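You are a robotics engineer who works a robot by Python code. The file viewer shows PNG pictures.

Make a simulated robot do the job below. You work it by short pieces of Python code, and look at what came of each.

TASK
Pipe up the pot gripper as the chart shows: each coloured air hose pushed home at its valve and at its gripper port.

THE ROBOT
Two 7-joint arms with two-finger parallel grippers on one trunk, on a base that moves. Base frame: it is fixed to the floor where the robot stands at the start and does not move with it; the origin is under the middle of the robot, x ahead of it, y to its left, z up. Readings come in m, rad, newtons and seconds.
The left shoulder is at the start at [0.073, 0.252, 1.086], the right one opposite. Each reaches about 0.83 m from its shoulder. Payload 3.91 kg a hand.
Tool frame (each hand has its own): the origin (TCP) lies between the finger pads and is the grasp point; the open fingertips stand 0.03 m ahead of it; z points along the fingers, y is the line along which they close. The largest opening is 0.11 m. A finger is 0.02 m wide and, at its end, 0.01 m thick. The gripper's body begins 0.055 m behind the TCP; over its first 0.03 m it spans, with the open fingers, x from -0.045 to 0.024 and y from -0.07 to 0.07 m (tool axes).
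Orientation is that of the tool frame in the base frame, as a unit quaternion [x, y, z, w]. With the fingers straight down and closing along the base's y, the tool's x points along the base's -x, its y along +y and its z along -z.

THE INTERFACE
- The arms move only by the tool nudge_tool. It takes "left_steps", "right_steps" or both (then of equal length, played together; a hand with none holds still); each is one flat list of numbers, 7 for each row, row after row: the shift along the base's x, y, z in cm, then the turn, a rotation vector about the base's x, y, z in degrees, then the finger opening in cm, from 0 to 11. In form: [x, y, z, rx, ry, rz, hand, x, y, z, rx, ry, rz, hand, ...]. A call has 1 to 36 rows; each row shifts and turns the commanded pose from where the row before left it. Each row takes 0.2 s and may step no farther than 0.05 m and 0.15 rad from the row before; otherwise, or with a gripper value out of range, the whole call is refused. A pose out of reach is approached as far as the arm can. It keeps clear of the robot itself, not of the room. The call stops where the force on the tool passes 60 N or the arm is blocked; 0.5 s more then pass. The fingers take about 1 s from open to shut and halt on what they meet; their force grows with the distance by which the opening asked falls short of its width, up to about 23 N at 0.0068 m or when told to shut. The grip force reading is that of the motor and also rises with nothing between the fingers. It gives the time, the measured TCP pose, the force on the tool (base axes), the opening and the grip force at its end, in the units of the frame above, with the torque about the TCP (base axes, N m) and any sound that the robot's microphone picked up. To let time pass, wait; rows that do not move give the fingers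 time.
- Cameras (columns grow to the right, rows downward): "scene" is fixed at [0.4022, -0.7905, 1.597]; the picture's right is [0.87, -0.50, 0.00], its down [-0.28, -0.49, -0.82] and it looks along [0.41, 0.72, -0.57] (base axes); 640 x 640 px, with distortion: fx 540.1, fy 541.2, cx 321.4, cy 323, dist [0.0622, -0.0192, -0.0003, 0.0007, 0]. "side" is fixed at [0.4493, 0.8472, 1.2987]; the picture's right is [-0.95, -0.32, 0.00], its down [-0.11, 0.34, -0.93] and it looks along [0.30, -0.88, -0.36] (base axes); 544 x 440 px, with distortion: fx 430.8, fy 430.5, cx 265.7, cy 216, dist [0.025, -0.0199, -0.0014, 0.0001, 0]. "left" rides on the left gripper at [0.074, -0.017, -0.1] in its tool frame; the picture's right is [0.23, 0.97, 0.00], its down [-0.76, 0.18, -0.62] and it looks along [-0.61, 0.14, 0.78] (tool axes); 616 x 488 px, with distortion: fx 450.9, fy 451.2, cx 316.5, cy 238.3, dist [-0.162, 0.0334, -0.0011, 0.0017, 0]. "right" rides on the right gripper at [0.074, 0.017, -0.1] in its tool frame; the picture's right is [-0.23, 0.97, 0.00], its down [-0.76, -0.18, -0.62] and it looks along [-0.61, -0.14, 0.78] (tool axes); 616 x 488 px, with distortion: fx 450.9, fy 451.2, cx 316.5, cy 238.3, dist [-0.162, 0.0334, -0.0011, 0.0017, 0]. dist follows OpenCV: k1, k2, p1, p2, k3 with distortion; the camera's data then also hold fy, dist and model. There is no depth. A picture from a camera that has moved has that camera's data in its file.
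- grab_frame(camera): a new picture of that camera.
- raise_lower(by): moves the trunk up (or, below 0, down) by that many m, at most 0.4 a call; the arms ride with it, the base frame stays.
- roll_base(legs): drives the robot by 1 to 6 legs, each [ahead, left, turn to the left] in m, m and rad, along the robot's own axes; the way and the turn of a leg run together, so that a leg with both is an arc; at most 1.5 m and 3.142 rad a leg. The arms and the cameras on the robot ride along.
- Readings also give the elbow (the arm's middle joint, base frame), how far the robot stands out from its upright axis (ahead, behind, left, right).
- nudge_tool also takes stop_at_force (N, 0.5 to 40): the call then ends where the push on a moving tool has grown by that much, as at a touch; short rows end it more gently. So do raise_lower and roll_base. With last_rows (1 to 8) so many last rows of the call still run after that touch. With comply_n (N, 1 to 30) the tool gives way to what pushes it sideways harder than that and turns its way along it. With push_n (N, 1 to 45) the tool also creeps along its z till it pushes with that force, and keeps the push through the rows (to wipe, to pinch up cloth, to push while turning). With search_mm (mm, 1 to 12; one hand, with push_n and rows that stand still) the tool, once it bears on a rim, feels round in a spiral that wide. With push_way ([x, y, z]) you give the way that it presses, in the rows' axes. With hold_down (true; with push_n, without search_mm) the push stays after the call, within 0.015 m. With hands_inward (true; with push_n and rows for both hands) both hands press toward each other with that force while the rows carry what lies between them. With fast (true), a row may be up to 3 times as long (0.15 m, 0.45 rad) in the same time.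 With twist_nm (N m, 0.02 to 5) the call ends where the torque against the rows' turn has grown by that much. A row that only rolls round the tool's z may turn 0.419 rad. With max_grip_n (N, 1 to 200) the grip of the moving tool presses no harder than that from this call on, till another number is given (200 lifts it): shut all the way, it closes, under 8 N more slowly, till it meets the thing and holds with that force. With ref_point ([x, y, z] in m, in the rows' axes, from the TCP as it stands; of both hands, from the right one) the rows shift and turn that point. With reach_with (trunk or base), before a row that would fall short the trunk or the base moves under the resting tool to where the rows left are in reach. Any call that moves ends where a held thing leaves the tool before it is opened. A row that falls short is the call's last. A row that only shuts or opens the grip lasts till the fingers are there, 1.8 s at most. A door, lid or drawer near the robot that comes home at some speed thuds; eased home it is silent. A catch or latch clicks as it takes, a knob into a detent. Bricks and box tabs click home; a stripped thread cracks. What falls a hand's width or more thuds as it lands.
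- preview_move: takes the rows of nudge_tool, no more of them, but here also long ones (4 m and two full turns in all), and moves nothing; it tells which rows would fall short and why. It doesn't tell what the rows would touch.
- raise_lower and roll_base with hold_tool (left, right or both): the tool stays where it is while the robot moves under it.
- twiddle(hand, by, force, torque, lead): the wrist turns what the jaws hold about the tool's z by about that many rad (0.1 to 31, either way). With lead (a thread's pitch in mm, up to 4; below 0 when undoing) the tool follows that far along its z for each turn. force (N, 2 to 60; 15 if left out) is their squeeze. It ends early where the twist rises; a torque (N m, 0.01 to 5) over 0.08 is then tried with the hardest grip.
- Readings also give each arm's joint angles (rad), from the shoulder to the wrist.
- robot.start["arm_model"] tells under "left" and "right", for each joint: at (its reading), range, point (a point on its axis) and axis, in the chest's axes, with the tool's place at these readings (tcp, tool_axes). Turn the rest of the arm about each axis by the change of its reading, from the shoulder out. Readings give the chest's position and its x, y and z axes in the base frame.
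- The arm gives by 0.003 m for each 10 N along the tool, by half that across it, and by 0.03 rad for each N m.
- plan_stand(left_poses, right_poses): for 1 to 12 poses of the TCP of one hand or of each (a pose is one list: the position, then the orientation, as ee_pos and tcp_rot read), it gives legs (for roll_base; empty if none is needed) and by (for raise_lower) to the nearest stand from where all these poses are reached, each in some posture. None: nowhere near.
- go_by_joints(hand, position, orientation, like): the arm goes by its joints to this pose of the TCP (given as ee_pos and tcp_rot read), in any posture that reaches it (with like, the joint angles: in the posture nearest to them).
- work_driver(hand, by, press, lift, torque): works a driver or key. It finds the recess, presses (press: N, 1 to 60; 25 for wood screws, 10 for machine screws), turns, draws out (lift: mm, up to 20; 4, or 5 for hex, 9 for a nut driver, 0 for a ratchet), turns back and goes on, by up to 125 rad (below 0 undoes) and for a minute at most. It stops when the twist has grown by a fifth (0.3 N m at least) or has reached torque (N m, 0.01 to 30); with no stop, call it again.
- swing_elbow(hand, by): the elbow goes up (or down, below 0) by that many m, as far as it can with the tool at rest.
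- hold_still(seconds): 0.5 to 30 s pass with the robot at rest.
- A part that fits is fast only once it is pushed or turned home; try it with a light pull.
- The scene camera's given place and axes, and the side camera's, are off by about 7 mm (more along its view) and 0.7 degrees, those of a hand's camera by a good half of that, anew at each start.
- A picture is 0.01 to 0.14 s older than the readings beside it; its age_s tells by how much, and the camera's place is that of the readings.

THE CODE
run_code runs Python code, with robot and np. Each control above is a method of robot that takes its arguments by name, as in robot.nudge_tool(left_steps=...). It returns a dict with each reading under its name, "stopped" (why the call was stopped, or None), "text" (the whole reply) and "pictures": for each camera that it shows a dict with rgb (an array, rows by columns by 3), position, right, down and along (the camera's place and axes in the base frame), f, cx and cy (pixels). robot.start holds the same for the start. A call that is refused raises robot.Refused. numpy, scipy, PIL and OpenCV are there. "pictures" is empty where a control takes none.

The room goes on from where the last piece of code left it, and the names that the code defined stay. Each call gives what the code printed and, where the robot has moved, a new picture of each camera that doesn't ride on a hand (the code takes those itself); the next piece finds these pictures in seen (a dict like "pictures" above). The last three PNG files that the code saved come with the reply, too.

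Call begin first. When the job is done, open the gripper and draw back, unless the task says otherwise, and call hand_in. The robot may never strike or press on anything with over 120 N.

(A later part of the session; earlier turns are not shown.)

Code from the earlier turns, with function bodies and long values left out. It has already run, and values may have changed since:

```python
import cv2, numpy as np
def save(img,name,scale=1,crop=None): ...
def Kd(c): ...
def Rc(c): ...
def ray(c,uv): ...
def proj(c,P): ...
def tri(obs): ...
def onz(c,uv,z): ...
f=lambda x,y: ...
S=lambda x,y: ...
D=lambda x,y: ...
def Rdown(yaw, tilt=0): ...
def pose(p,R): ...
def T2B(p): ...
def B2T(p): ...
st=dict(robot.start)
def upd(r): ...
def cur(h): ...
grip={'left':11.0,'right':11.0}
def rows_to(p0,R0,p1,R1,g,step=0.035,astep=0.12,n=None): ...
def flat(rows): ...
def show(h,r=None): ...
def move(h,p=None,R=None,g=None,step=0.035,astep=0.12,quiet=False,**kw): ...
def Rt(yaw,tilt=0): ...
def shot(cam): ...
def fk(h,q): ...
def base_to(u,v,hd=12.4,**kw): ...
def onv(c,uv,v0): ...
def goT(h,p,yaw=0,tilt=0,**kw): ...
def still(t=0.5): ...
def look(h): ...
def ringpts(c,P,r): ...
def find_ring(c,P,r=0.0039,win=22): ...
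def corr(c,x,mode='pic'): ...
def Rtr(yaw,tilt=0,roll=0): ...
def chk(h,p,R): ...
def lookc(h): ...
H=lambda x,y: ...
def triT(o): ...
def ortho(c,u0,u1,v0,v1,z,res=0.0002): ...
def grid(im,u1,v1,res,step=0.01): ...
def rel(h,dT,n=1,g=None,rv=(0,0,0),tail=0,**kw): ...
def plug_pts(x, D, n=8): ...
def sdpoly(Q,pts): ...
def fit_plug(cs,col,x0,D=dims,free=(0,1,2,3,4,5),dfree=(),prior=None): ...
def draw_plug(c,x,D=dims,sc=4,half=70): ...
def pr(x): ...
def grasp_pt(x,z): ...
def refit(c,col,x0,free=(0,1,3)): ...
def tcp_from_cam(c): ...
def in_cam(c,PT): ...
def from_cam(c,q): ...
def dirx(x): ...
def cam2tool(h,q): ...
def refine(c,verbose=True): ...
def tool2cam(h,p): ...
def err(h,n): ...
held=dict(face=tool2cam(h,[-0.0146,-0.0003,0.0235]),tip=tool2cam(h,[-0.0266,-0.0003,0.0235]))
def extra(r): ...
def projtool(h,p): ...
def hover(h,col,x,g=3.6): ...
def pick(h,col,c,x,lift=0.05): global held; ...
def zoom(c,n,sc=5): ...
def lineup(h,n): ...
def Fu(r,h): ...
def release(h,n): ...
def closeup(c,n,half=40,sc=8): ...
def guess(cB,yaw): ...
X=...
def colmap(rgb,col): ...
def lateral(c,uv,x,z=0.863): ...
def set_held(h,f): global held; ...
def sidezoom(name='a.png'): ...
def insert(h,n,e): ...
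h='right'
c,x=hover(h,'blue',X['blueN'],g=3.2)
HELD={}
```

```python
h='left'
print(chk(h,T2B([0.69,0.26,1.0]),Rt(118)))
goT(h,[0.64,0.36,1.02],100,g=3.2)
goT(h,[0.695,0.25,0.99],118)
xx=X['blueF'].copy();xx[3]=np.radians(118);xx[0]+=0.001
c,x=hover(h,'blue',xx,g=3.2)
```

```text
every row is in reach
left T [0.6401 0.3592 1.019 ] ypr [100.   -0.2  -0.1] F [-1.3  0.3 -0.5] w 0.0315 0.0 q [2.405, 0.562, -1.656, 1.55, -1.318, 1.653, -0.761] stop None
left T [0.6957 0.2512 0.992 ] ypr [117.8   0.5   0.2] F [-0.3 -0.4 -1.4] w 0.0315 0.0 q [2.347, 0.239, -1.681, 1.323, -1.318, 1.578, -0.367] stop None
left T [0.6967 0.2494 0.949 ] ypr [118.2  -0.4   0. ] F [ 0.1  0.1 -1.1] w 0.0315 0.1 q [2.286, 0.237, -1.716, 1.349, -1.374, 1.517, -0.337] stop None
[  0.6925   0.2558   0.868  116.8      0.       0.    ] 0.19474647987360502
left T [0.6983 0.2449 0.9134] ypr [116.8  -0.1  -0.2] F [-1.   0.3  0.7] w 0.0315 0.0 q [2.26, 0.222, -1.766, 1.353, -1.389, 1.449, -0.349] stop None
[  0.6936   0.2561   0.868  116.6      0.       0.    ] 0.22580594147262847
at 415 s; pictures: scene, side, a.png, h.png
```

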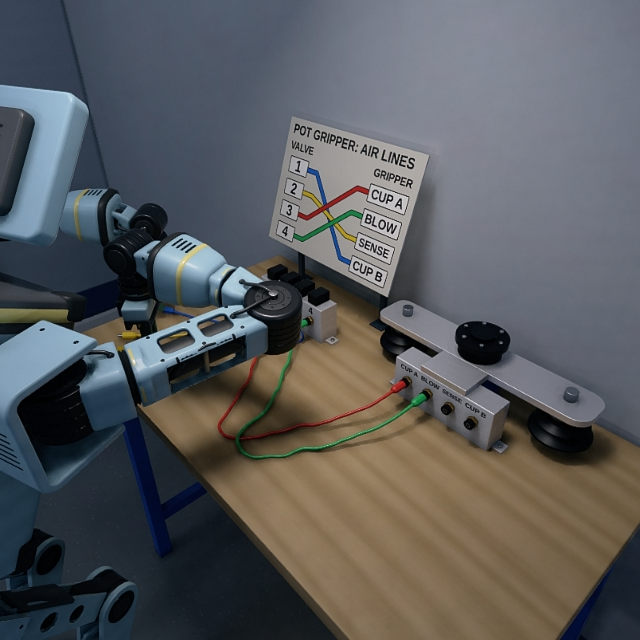

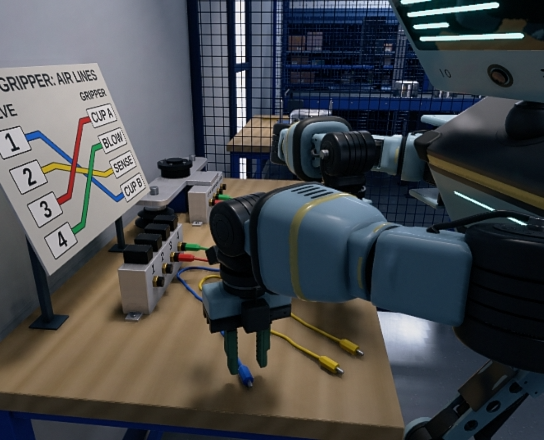

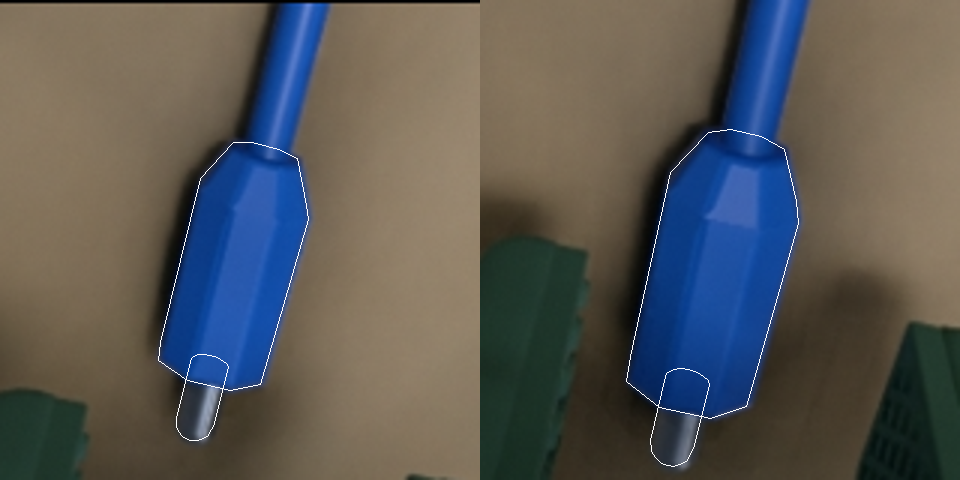

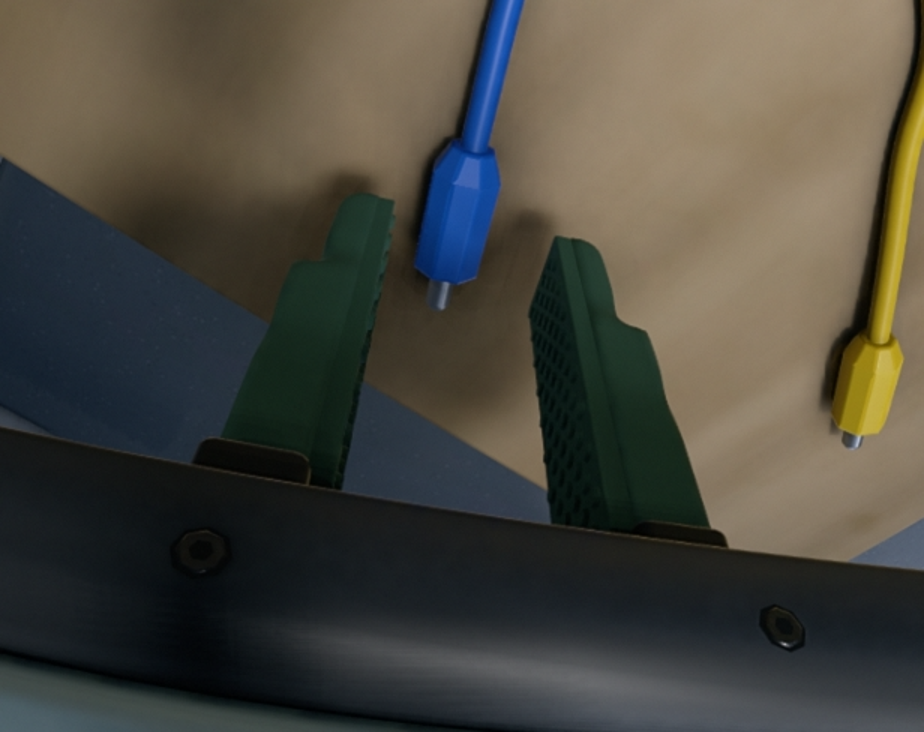

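```python
out=pick(h,'blue',c,x,lift=0.04)
set_held(h,held['f']);HELD[h]=held
def both(pl,Rl,pr_,Rr,step=0.012,astep=0.05,**kw):
    (p0,R0),(p1,R1)=cur('left'),cur('right');pl=T2B(pl);pr_=T2B(pr_)
    n=max(len(rows_to(p0,R0,pl,Rl,0,step,astep)),len(rows_to(p1,R1,pr_,Rr,0,step,astep)))
    t=robot.preview_move(left_steps=flat(rows_to(p0,R0,pl,Rl,grip['left'],n=8)),right_steps=flat(rows_to(p1,R1,pr_,Rr,grip['right'],n=8)))['text']
    if not t.startswith('every'): print('NOT MOVED',t);return None
    a=rows_to(p0,R0,pl,Rl,grip['left'],n=n);b=rows_to(p1,R1,pr_,Rr,grip['right'],n=n)
    for i in range(0,n,36):
        r=upd(robot.nudge_tool(left_steps=flat(a[i:i+36]),right_steps=flat(b[i:i+36]),**kw))
        if r['stopped']:break
    show('left');show('right');print(extra(r));return r
r=both([0.78,0.29,1.11],Rt(60,25),[0.71,0.0,1.13],Rt(90,10))
still(1)
sidezoom('b.png')
```

```text
left T [0.703  0.2431 0.8952] ypr [116.8  -0.1  -0.2] F [ 0.  -0.7  0.6] w 0.0315 0.0 q [2.231, 0.208, -1.778, 1.328, -1.408, 1.428, -0.358] stop None
left T [0.7035 0.244  0.8899] ypr [116.8  -0.   -0.1] F [-0.7 -0.   1.1] w 0.0315 0.0 q [2.222, 0.208, -1.78, 1.328, -1.415, 1.421, -0.358] stop stopped in row 9 (left hand): the force on the tool changed by as much as was asked; the commanded pose now lies on the row's line, as far along as the tool got
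left T [0.702  0.2427 0.8901] ypr [116.8  -0.   -0.1] F [ 0.3 -0.3  0.2] w 0.0321 0.1 q [2.224, 0.208, -1.78, 1.328, -1.414, 1.422, -0.358] stop None
pre-close [  0.6938   0.2561   0.868  116.3      0.       0.    ] 0.28251856606411996 face in tool [-0.0149  0.0025  0.0239]
left T [0.702  0.2428 0.8903] ypr [116.3  -0.1  -0.2] F [-0.9  0.6  0. ] w 0.0139 22.6 q [2.224, 0.208, -1.78, 1.328, -1.415, 1.422, -0.365] stop None
left T [0.7023 0.2428 0.9311] ypr [116.4  -0.1  -0.2] F [ 0.2 -1.  -0.6] w 0.0139 22.5 q [2.279, 0.211, -1.74, 1.323, -1.375, 1.487, -0.372] stop None
[]
held [-0.0142  0.0024  0.023 ]
left T [0.7794 0.2898 1.1087] ypr [ 60.9 -25.   -0.5] F [-0.2  0.1  0.1] w 0.0139 22.9 q [2.536, -0.042, -1.756, 0.808, -1.562, 1.696, -1.653] stop None
right T [0.7099 0.0002 1.1296] ypr [90.3 -9.8  0.1] F [-0.5  0.  -0.5] w 0.0135 23.4 q [2.435, 0.738, -1.318, 1.7, 1.929, -1.827, -0.148] stop None
[]
at 428 s; pictures: scene, side, a.png, b.png
```

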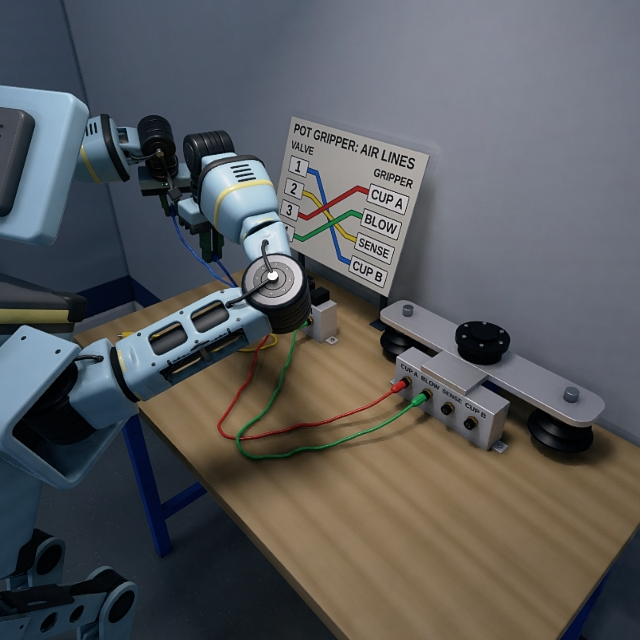

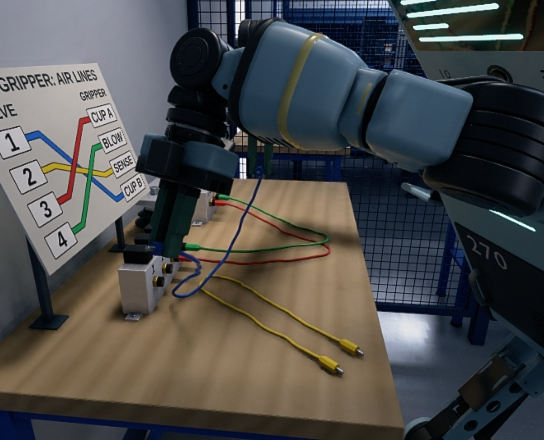

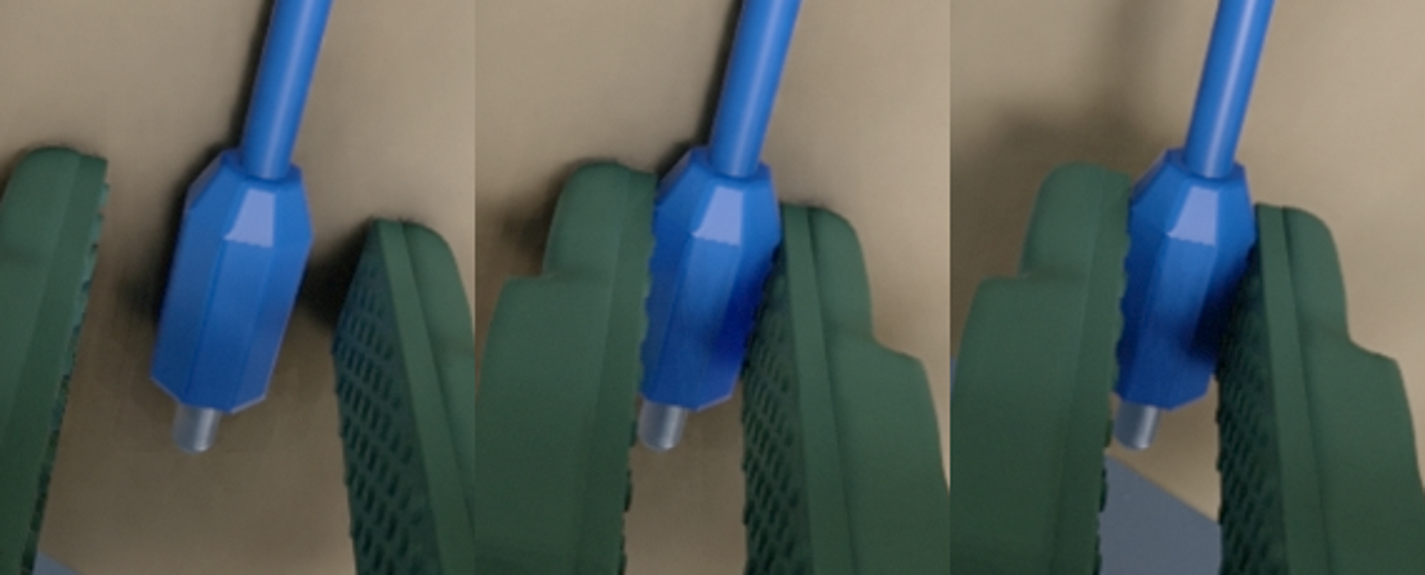

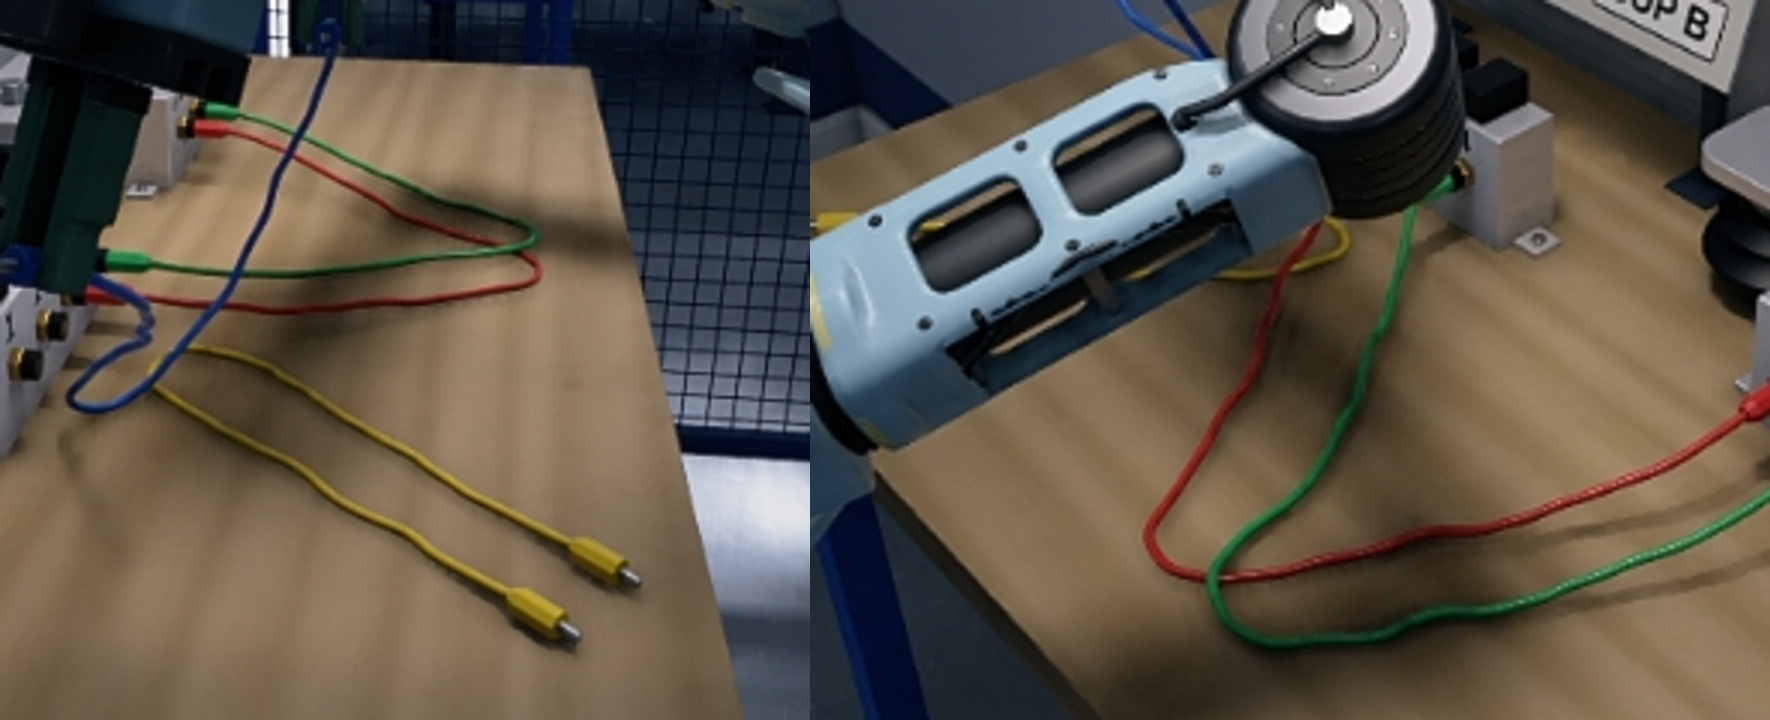

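```python
r=both([0.66,0.33,1.22],Rt(25,28),[0.78,-0.18,1.22],Rt(25,25))
still(1)
sidezoom('b.png')
```

```text
left T [0.6614 0.3334 1.2189] ypr [ 24.5 -27.7   0.1] F [-0.5  0.1 -1.5] w 0.0139 23.7 q [2.747, 0.454, -1.581, 1.473, -1.452, 1.679, -2.051] stop None
right T [ 0.779  -0.18    1.2206] ypr [ 24.6 -25.4  -0.1] F [-0.2  1.3 -0.6] w 0.0135 23.0 q [2.628, 1.08, -1.304, 1.653, 1.667, -1.888, 0.529] stop None
[]
at 435 s; pictures: scene, side, b.png
```

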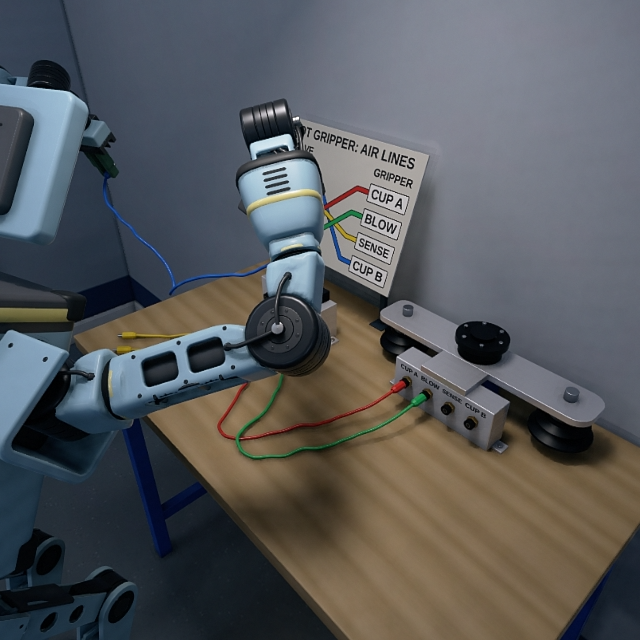

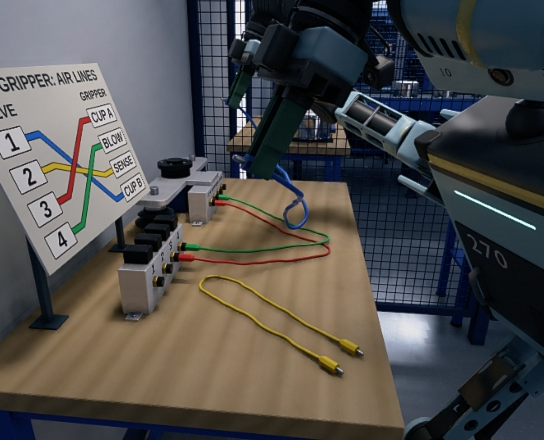

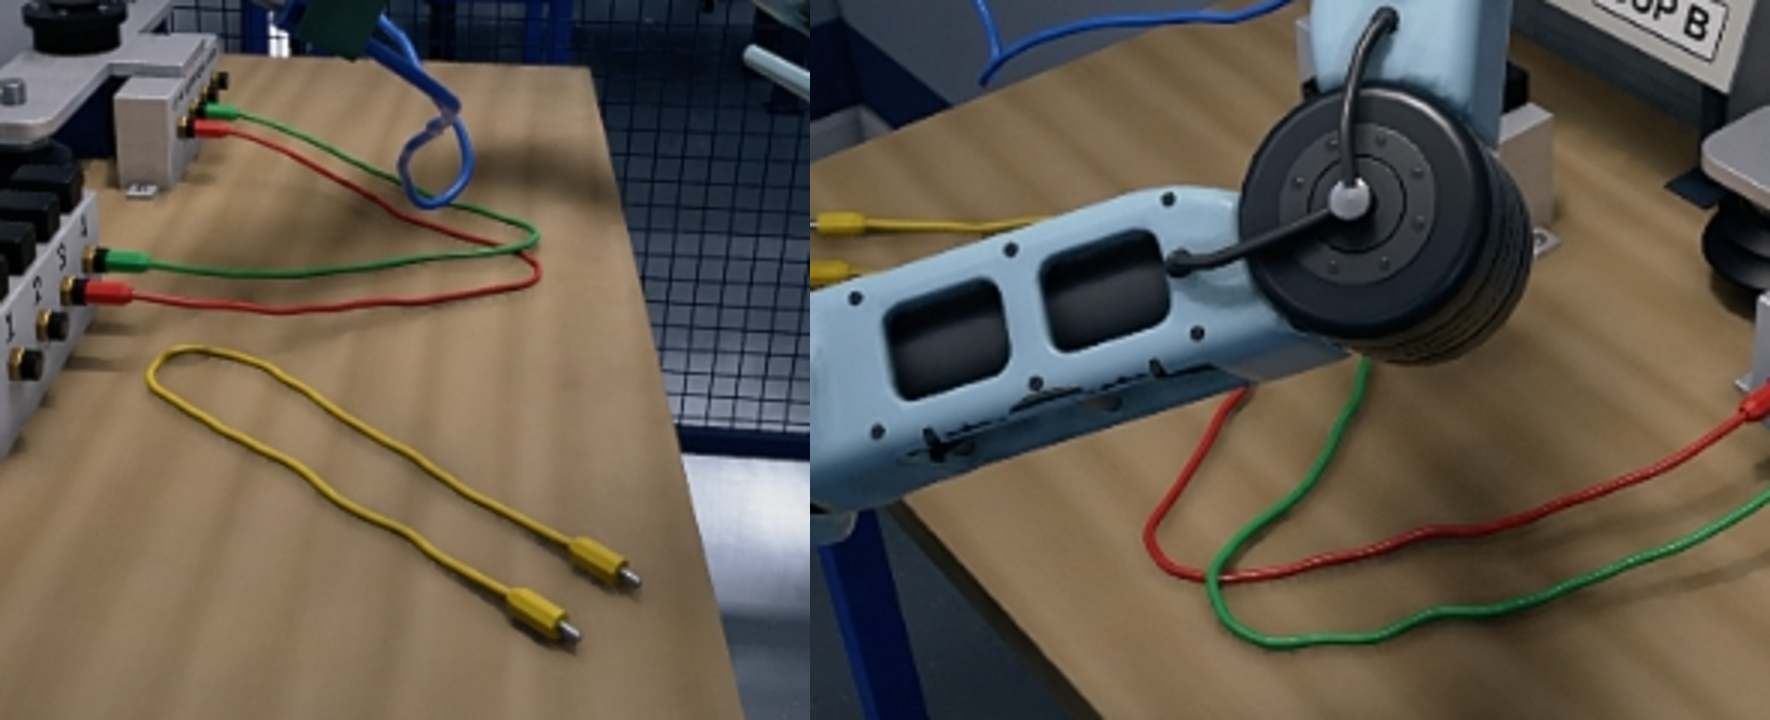

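```python
x_,y_,h_=st['robot x, y, heading']
r=upd(robot.roll_base(legs=[[0.0,0.0,float(np.radians(12.4)-h_)]]));print(extra(r))
r=base_to(0.235,-0.20);print(extra(r))
show('left');show('right')
cL,cR=lookc('left'),lookc('right')
save(np.hstack([cL['rgb'],cR['rgb']]),'h.png',1.3)
```

```text
[]
base T [ 0.2329 -0.1998  0.    ] 12.3185925953127 None
[]
left T [ 0.7944 -0.0694  1.2199] ypr [  4.4 -27.7  -0. ] F [-0.4  0.6  0.2] w 0.0139 22.7 q [2.749, 0.452, -1.581, 1.471, -1.452, 1.679, -2.049] stop None
right T [ 0.727  -0.5916  1.2203] ypr [  4.3 -25.4  -0.2] F [0. 1. 0.] w 0.0135 23.0 q [2.628, 1.079, -1.304, 1.653, 1.669, -1.888, 0.529] stop None
at 444 s; pictures: scene, side, h.png
```

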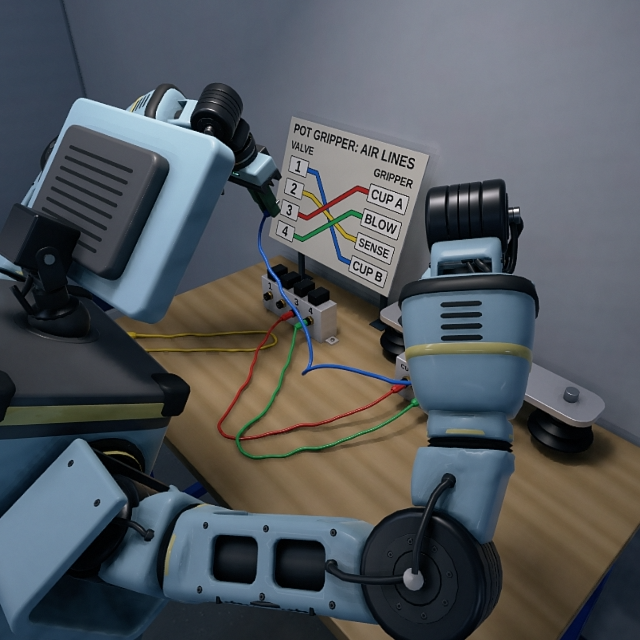

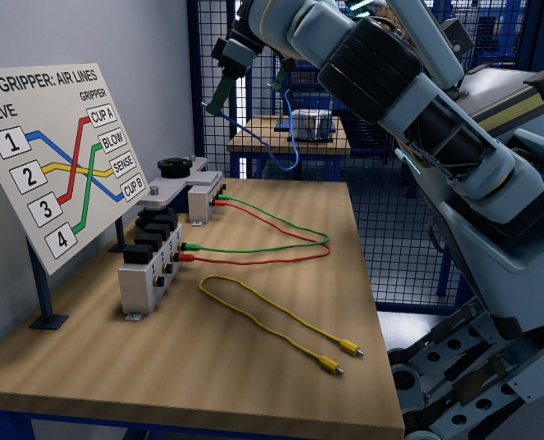

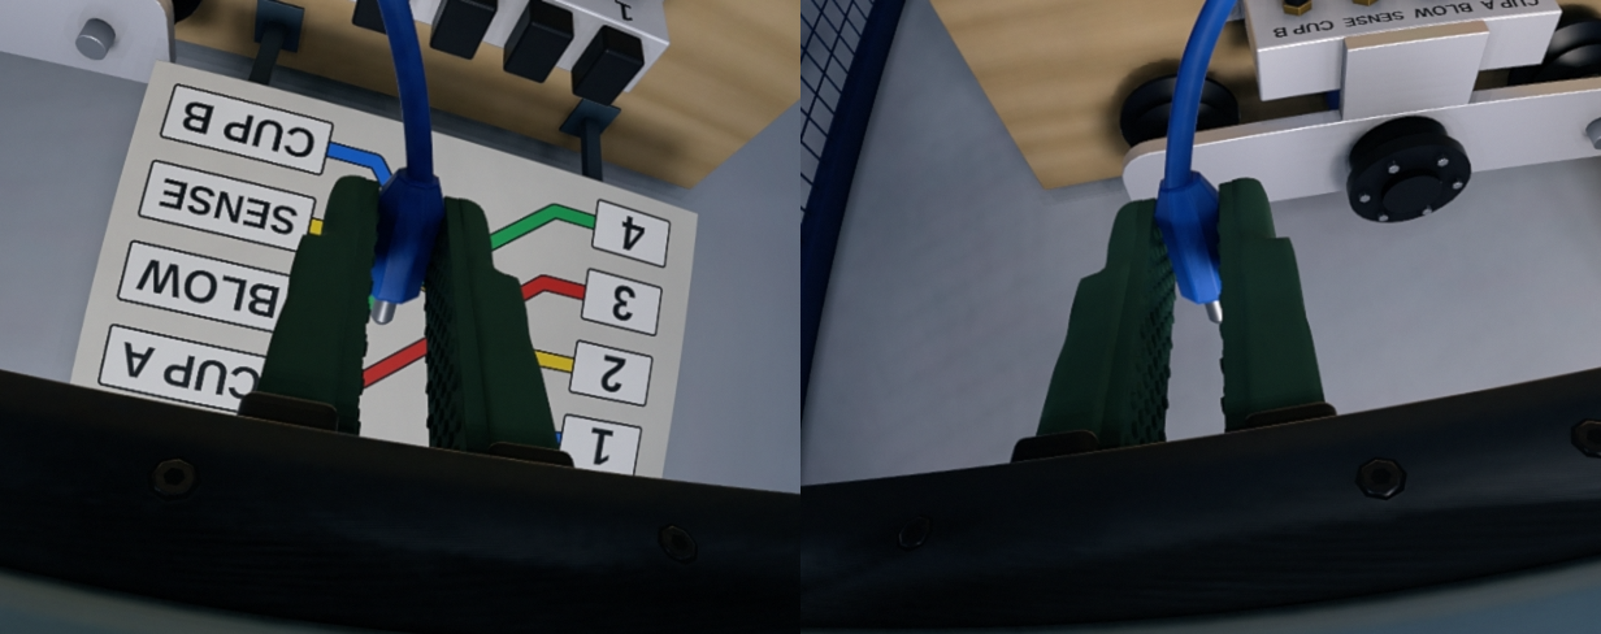

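```python
r=both([0.80,0.07,1.02],Rt(0,0),[0.78,-0.49,1.02],Rt(0,0))
h='left';held=HELD[h]
c,e=lineup(h,'1')
```

```text
left T [0.7984 0.0692 1.0189] ypr [-0.1 -0.3  0.3] F [-0.  -0.6  0. ] w 0.0139 22.9 q [2.445, 0.754, -1.714, 1.506, -1.335, 1.679, -2.393] stop None
right T [ 0.7821 -0.4881  1.0209] ypr [-0.1  0.2  0. ] F [ 0.2 -0.  -0.3] w 0.0135 23.3 q [2.309, 0.815, -1.497, 1.569, 1.716, -1.792, 0.775] stop None
[]
left T [0.8231 0.0747 0.9338] ypr [-0.1  0.4 -0.1] F [-0.8 -0.2 -0.7] w 0.0139 23.0 q [2.288, 0.737, -1.742, 1.452, -1.428, 1.541, -2.438] stop None
rings ['2'] shift mm [-1.14 -0.31 -0.44]
to port mm [29. -3. -1.]
left T [0.847  0.0702 0.9348] ypr [-0.1  0.4 -0.1] F [-0.2 -0.4 -1.1] w 0.0139 23.5 q [2.253, 0.661, -1.735, 1.311, -1.433, 1.536, -2.503] stop None
rings ['2'] shift mm [-0.    0.54  0.01]
to port mm [3.7 1.1 0.1]
at 455 s; pictures: scene, side, a.png, h.png
```

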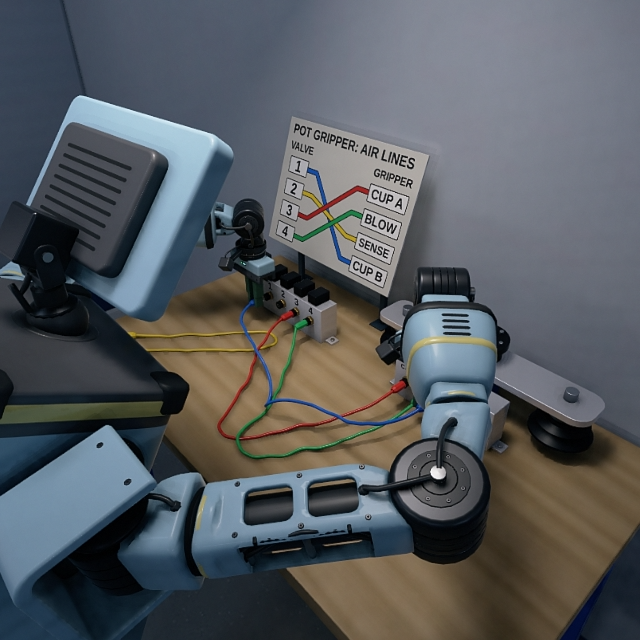

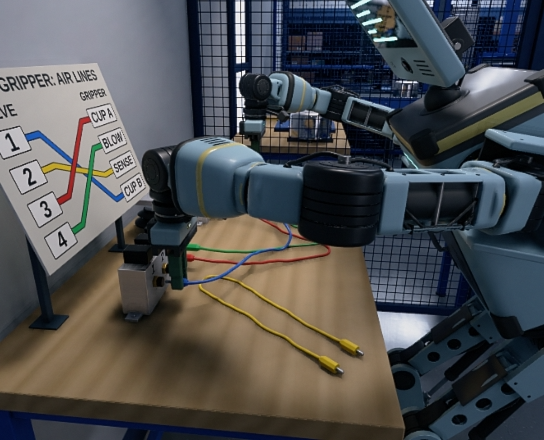

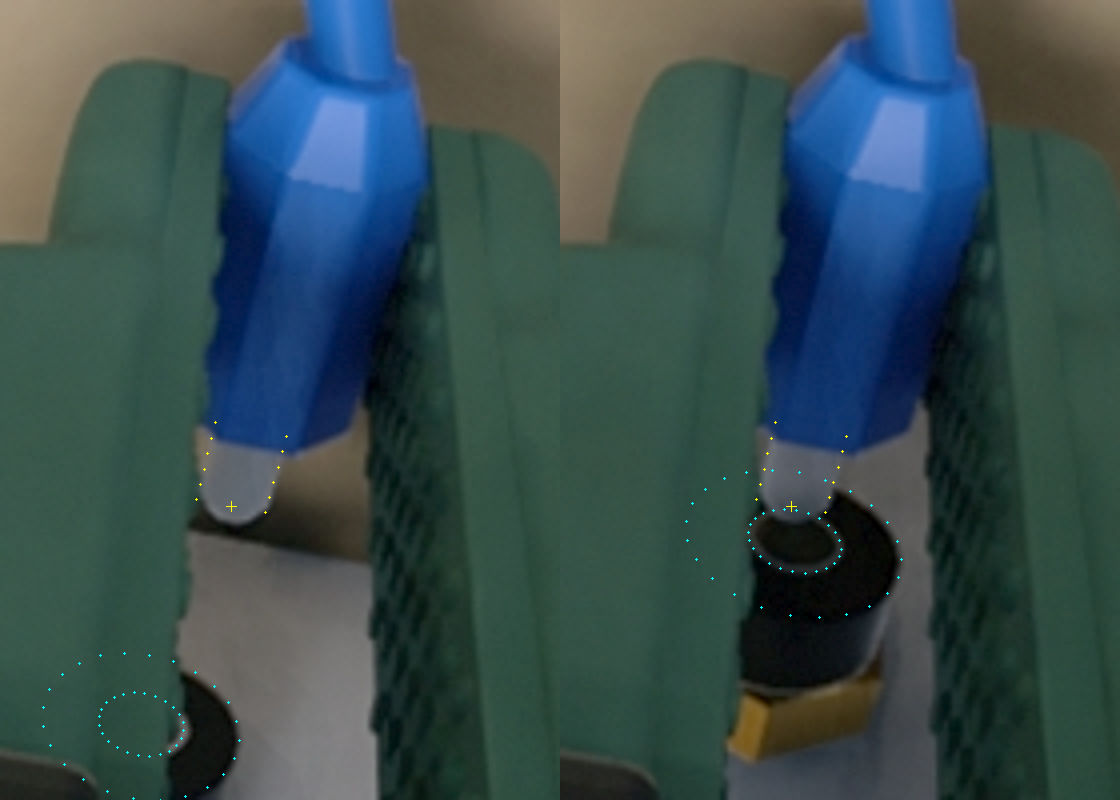

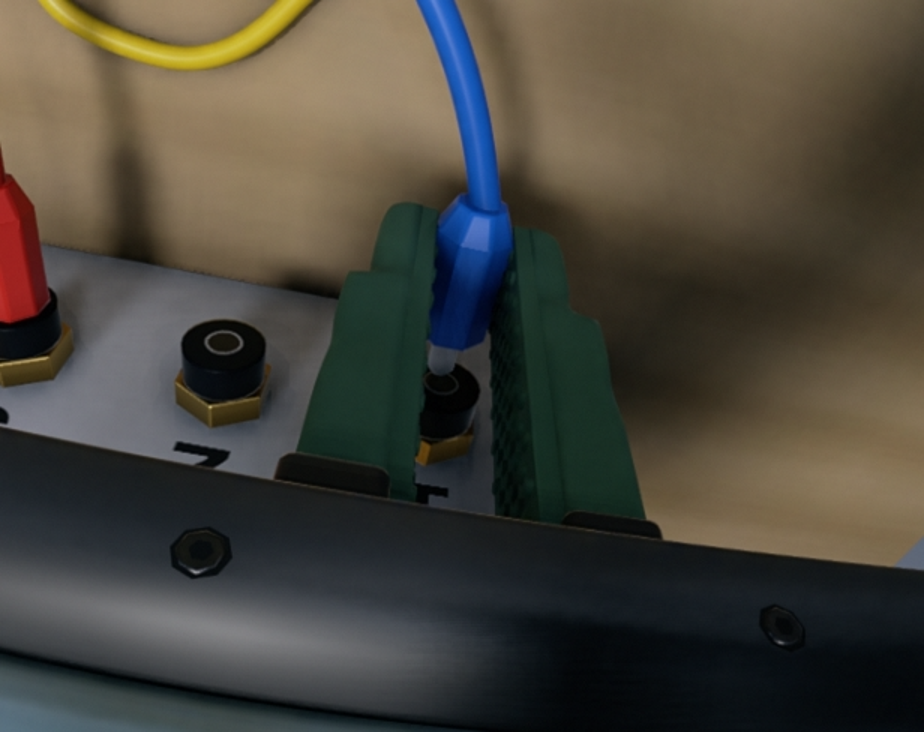

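```python
ok=insert(h,'1',np.array([0,0.0008,0.0001]))
if ok:
    release(h,'1')
    goT(h,[0.80,0.12,1.05],0)
```

```text
d+0.0 u 0.8485 F [ 0.2 -0.  -0.4] []
  d+12.0 u 0.8555 F [-0.1 -0.4 -0.6] ['stopped in row 14 (left hand): the force']
rings ['2'] shift mm [ 0.4  -0.14  0.15]
to port mm [-3.8 -0.2 -0.4]
  d+1.5 u 0.8555 F [-3.  -3.7 -0.3] []
  d+1.5 u 0.8576 F [-3.8 -3.8 -0.8] []
  d+1.5 u 0.8575 F [-4.9 -3.3 -0.6] []
  d+1.5 u 0.8587 F [-6.8 -2.5  0.8] []
  d+1.5 u 0.8590 F [-9.8 -2.9 -0.6] []
  d+1.5 u 0.8595 F [-11.   -1.8  -0.1] []
  d+1.5 u 0.8623 F [-8.7 -3.8 -0.3] []
  d+1.5 u 0.8632 F [-9.  -2.6 -0.4] ['heard: snap']
  d+1.2 u 0.8634 F [-9.7 -3.3  0.2] []
  d+1.2 u 0.8635 F [-13.5  -3.1  -0.2] []
  d+1.2 u 0.8636 F [-15.8  -1.6   0.4] []
rings ['2'] shift mm [ 0.01 -0.29 -0.03]
to port mm [-11.9  -0.4  -0.7]
  d-2.0 u 0.8635 F [-10.5  -2.8  -0.9] []
  d-2.0 u 0.8634 F [-7.6 -3.9 -1.2] []
  d-2.0 u 0.8633 F [-4.  -2.7 -0.7] []
  d-1.0 u 0.8632 F [ 0.3 -2.7 -0.4] []
  d-1.0 u 0.8631 F [ 3.5 -3.6 -0.4] []
rings ['2'] shift mm [-0.18  0.64  0.  ]
to port mm [-12.5  -0.1   0.3]
  d+2.0 u 0.8633 F [-2.2 -3.1 -0.3] []
held in pull: True
left T [0.864  0.0726 0.9335] ypr [-0.2  0.5 -0.1] F [-1.  -0.4 -0.7] w 0.0298 0.1 q [2.238, 0.614, -1.724, 1.204, -1.433, 1.546, -2.564] stop None
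[]
left T [0.865  0.0724 0.9949] ypr [-0.2  0.5 -0.1] F [-0.8 -0.9 -0.5] w 0.0298 0.0 q [2.32, 0.597, -1.686, 1.164, -1.4, 1.656, -2.58] stop None
[]
left T [0.7987 0.1199 1.0498] ypr [ 0.3 -0.4  0.1] F [ 0.3  0.5 -0.5] w 0.0298 0.0 q [2.435, 0.833, -1.641, 1.454, -1.37, 1.77, -2.499] stop None
at 482 s; pictures: scene, side, a.png
```

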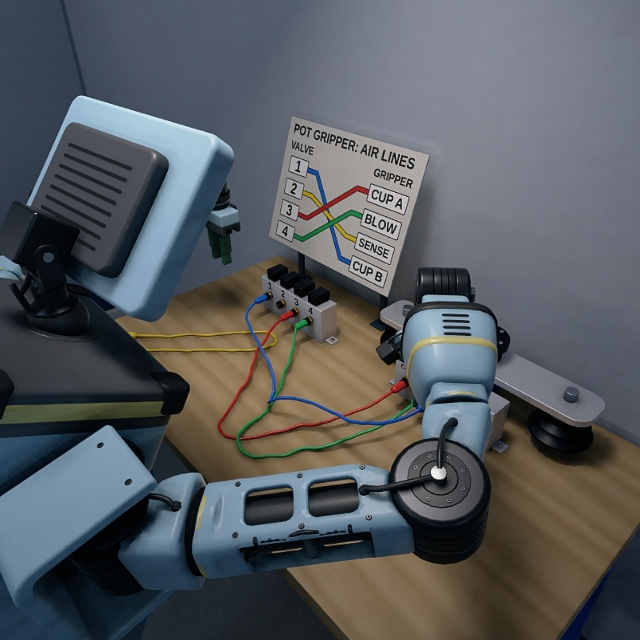

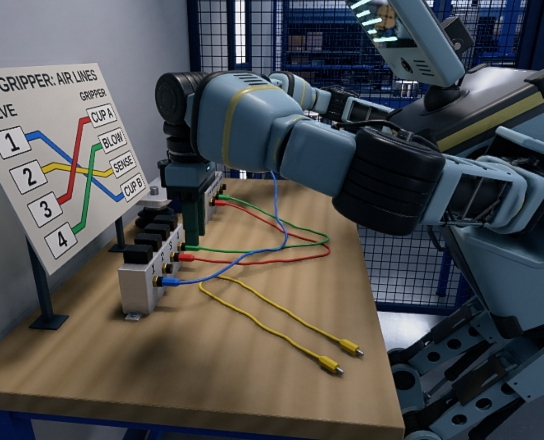

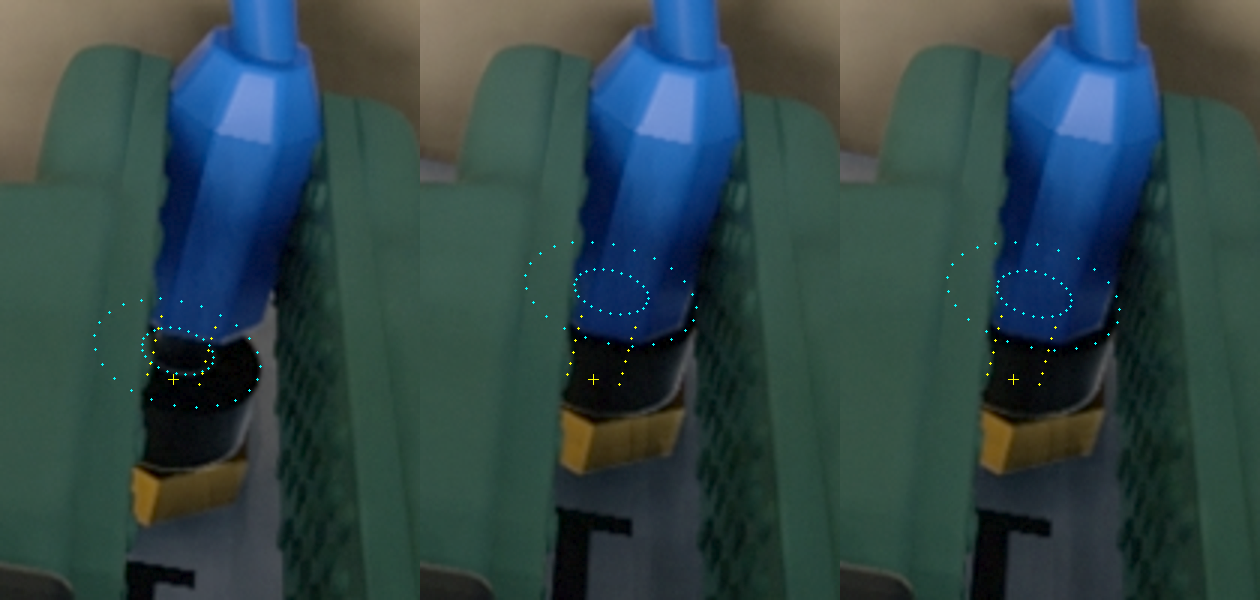

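```python
h='right';held=HELD[h]
goT(h,[0.81,-0.519,0.98],0,step=0.012)
c,e=lineup(h,'B')
```

```text
right T [ 0.8094 -0.5181  0.9805] ypr [-0.1  0.1  0. ] F [ 0.6  1.1 -0.5] w 0.0135 23.3 q [2.217, 0.822, -1.522, 1.464, 1.639, -1.714, 0.649] stop None
right T [ 0.8235 -0.5177  0.9317] ypr [-0.1  0.1 -0.1] F [-0.2  0.4 -0.6] w 0.0135 22.7 q [2.131, 0.798, -1.534, 1.419, 1.587, -1.635, 0.623] stop None
rings ['SENSE'] shift mm [-0.3   0.26  0.08]
to port mm [30.5 -0.5  1.1]
right T [ 0.8493 -0.5195  0.9331] ypr [-0.2  0.2 -0.1] F [0.7 0.2 0.1] w 0.0135 22.9 q [2.166, 0.724, -1.583, 1.271, 1.611, -1.616, 0.546] stop None
rings ['SENSE'] shift mm [ 0.27  1.04 -0.07]
to port mm [ 4.3  0.6 -0.1]
at 487 s; pictures: scene, side, a.png, h.png
```

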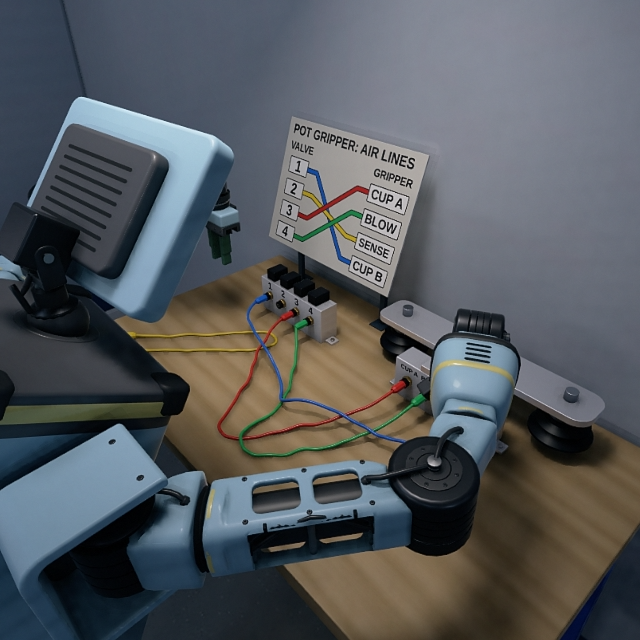

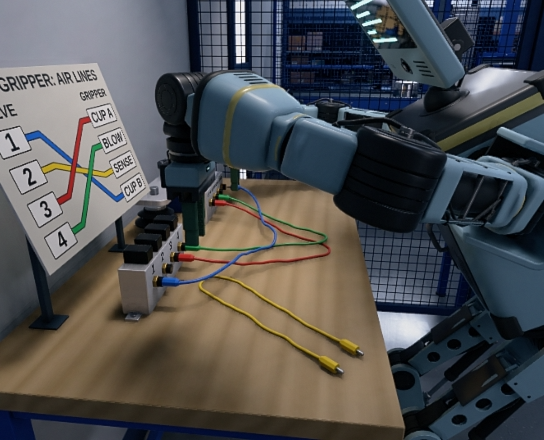

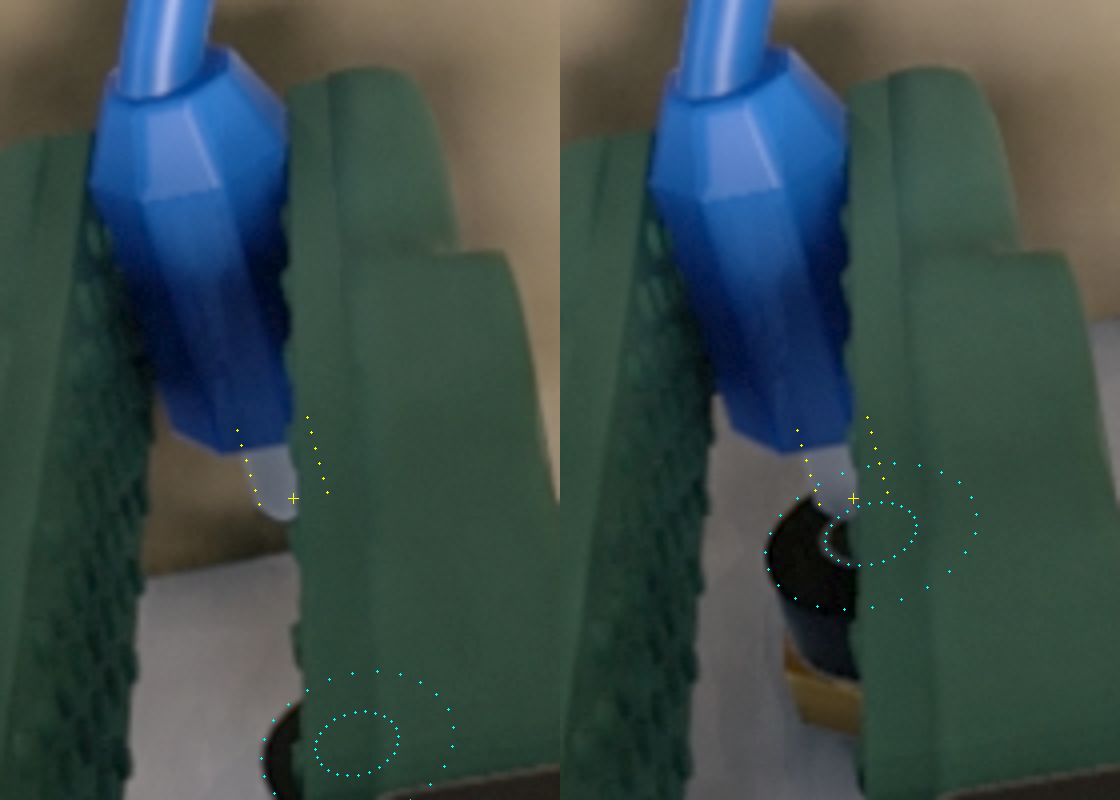

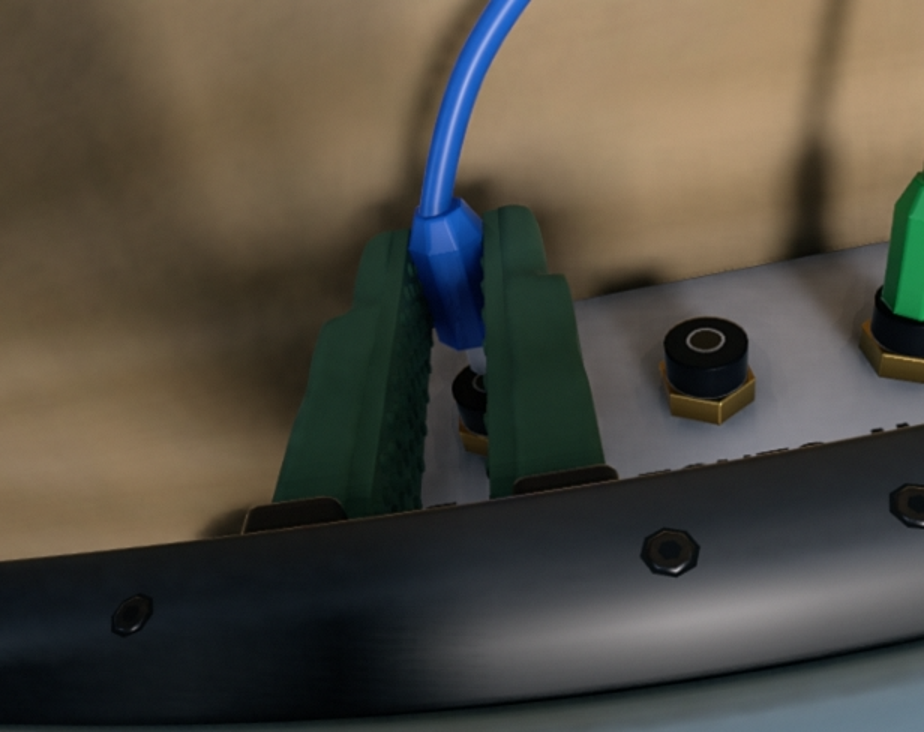

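```python
ok=insert(h,'B',np.array([0,0.0004,0.0]))
if ok:
    release(h,'B')
    goT(h,[0.78,-0.48,1.05],0)
```

```text
d+0.0 u 0.8491 F [-0.3  0.9 -0.4] []
  d+12.0 u 0.8563 F [1.  1.1 0. ] ['stopped in row 13 (right hand): the forc']
rings ['SENSE'] shift mm [-0.13  0.63  0.08]
to port mm [-3.  -0.1 -0.2]
  d+1.5 u 0.8563 F [-2.6  1.1 -0.1] []
  d+1.5 u 0.8601 F [-3.9 -0.3  2. ] []
  d+1.5 u 0.8594 F [-4.8  1.6  2.8] []
  d+1.5 u 0.8599 F [-7.6 -0.7  1.4] []
  d+1.5 u 0.8604 F [-9.7  0.1  2. ] []
  d+1.5 u 0.8609 F [-11.4  -1.5   2.4] []
  d+1.5 u 0.8642 F [-8.5 -0.6  1.9] ['heard: snap']
  d+1.2 u 0.8646 F [-8.7 -0.4  2.7] []
  d+1.2 u 0.8651 F [-10.5   0.8   1.1] []
  d+1.2 u 0.8657 F [-15.1  -0.7   1. ] []
rings ['SENSE'] shift mm [ 1.77  0.44 -0.56]
to port mm [-11.4  -0.   -0.5]
  d-2.0 u 0.8656 F [-11.7   0.8   0. ] []
  d-2.0 u 0.8655 F [-4.  -0.9  0.2] []
  d-1.0 u 0.8654 F [-2.6 -1.4  0.1] []
  d-1.0 u 0.8653 F [ 1.9 -2.4  0.6] []
  d-1.0 u 0.8653 F [ 4.5 -0.2 -0.4] []
rings ['SENSE'] shift mm [-0.09  0.8   0.12]
to port mm [-11.3  -0.1  -0.6]
  d+2.0 u 0.8653 F [-0.  -1.1 -0.3] []
held in pull: True
right T [ 0.8654 -0.5181  0.934 ] ypr [ 0.1 -0.1 -0. ] F [-0.2 -0.8  0.4] w 0.03 0.1 q [2.157, 0.677, -1.571, 1.18, 1.597, -1.62, 0.497] stop None
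[]
right T [ 0.8648 -0.5178  0.9933] ypr [ 0.1 -0.1 -0. ] F [ 0.7 -0.2  0.9] w 0.03 0.1 q [2.239, 0.654, -1.525, 1.138, 1.616, -1.733, 0.483] stop None
[]
right T [ 0.7805 -0.4802  1.0501] ypr [ 0.  -0.2 -0. ] F [ 0.5 -0.9  0.1] w 0.03 0.0 q [2.3, 0.787, -1.452, 1.553, 1.714, -1.836, 0.789] stop None
at 513 s; pictures: scene, side, a.png
```

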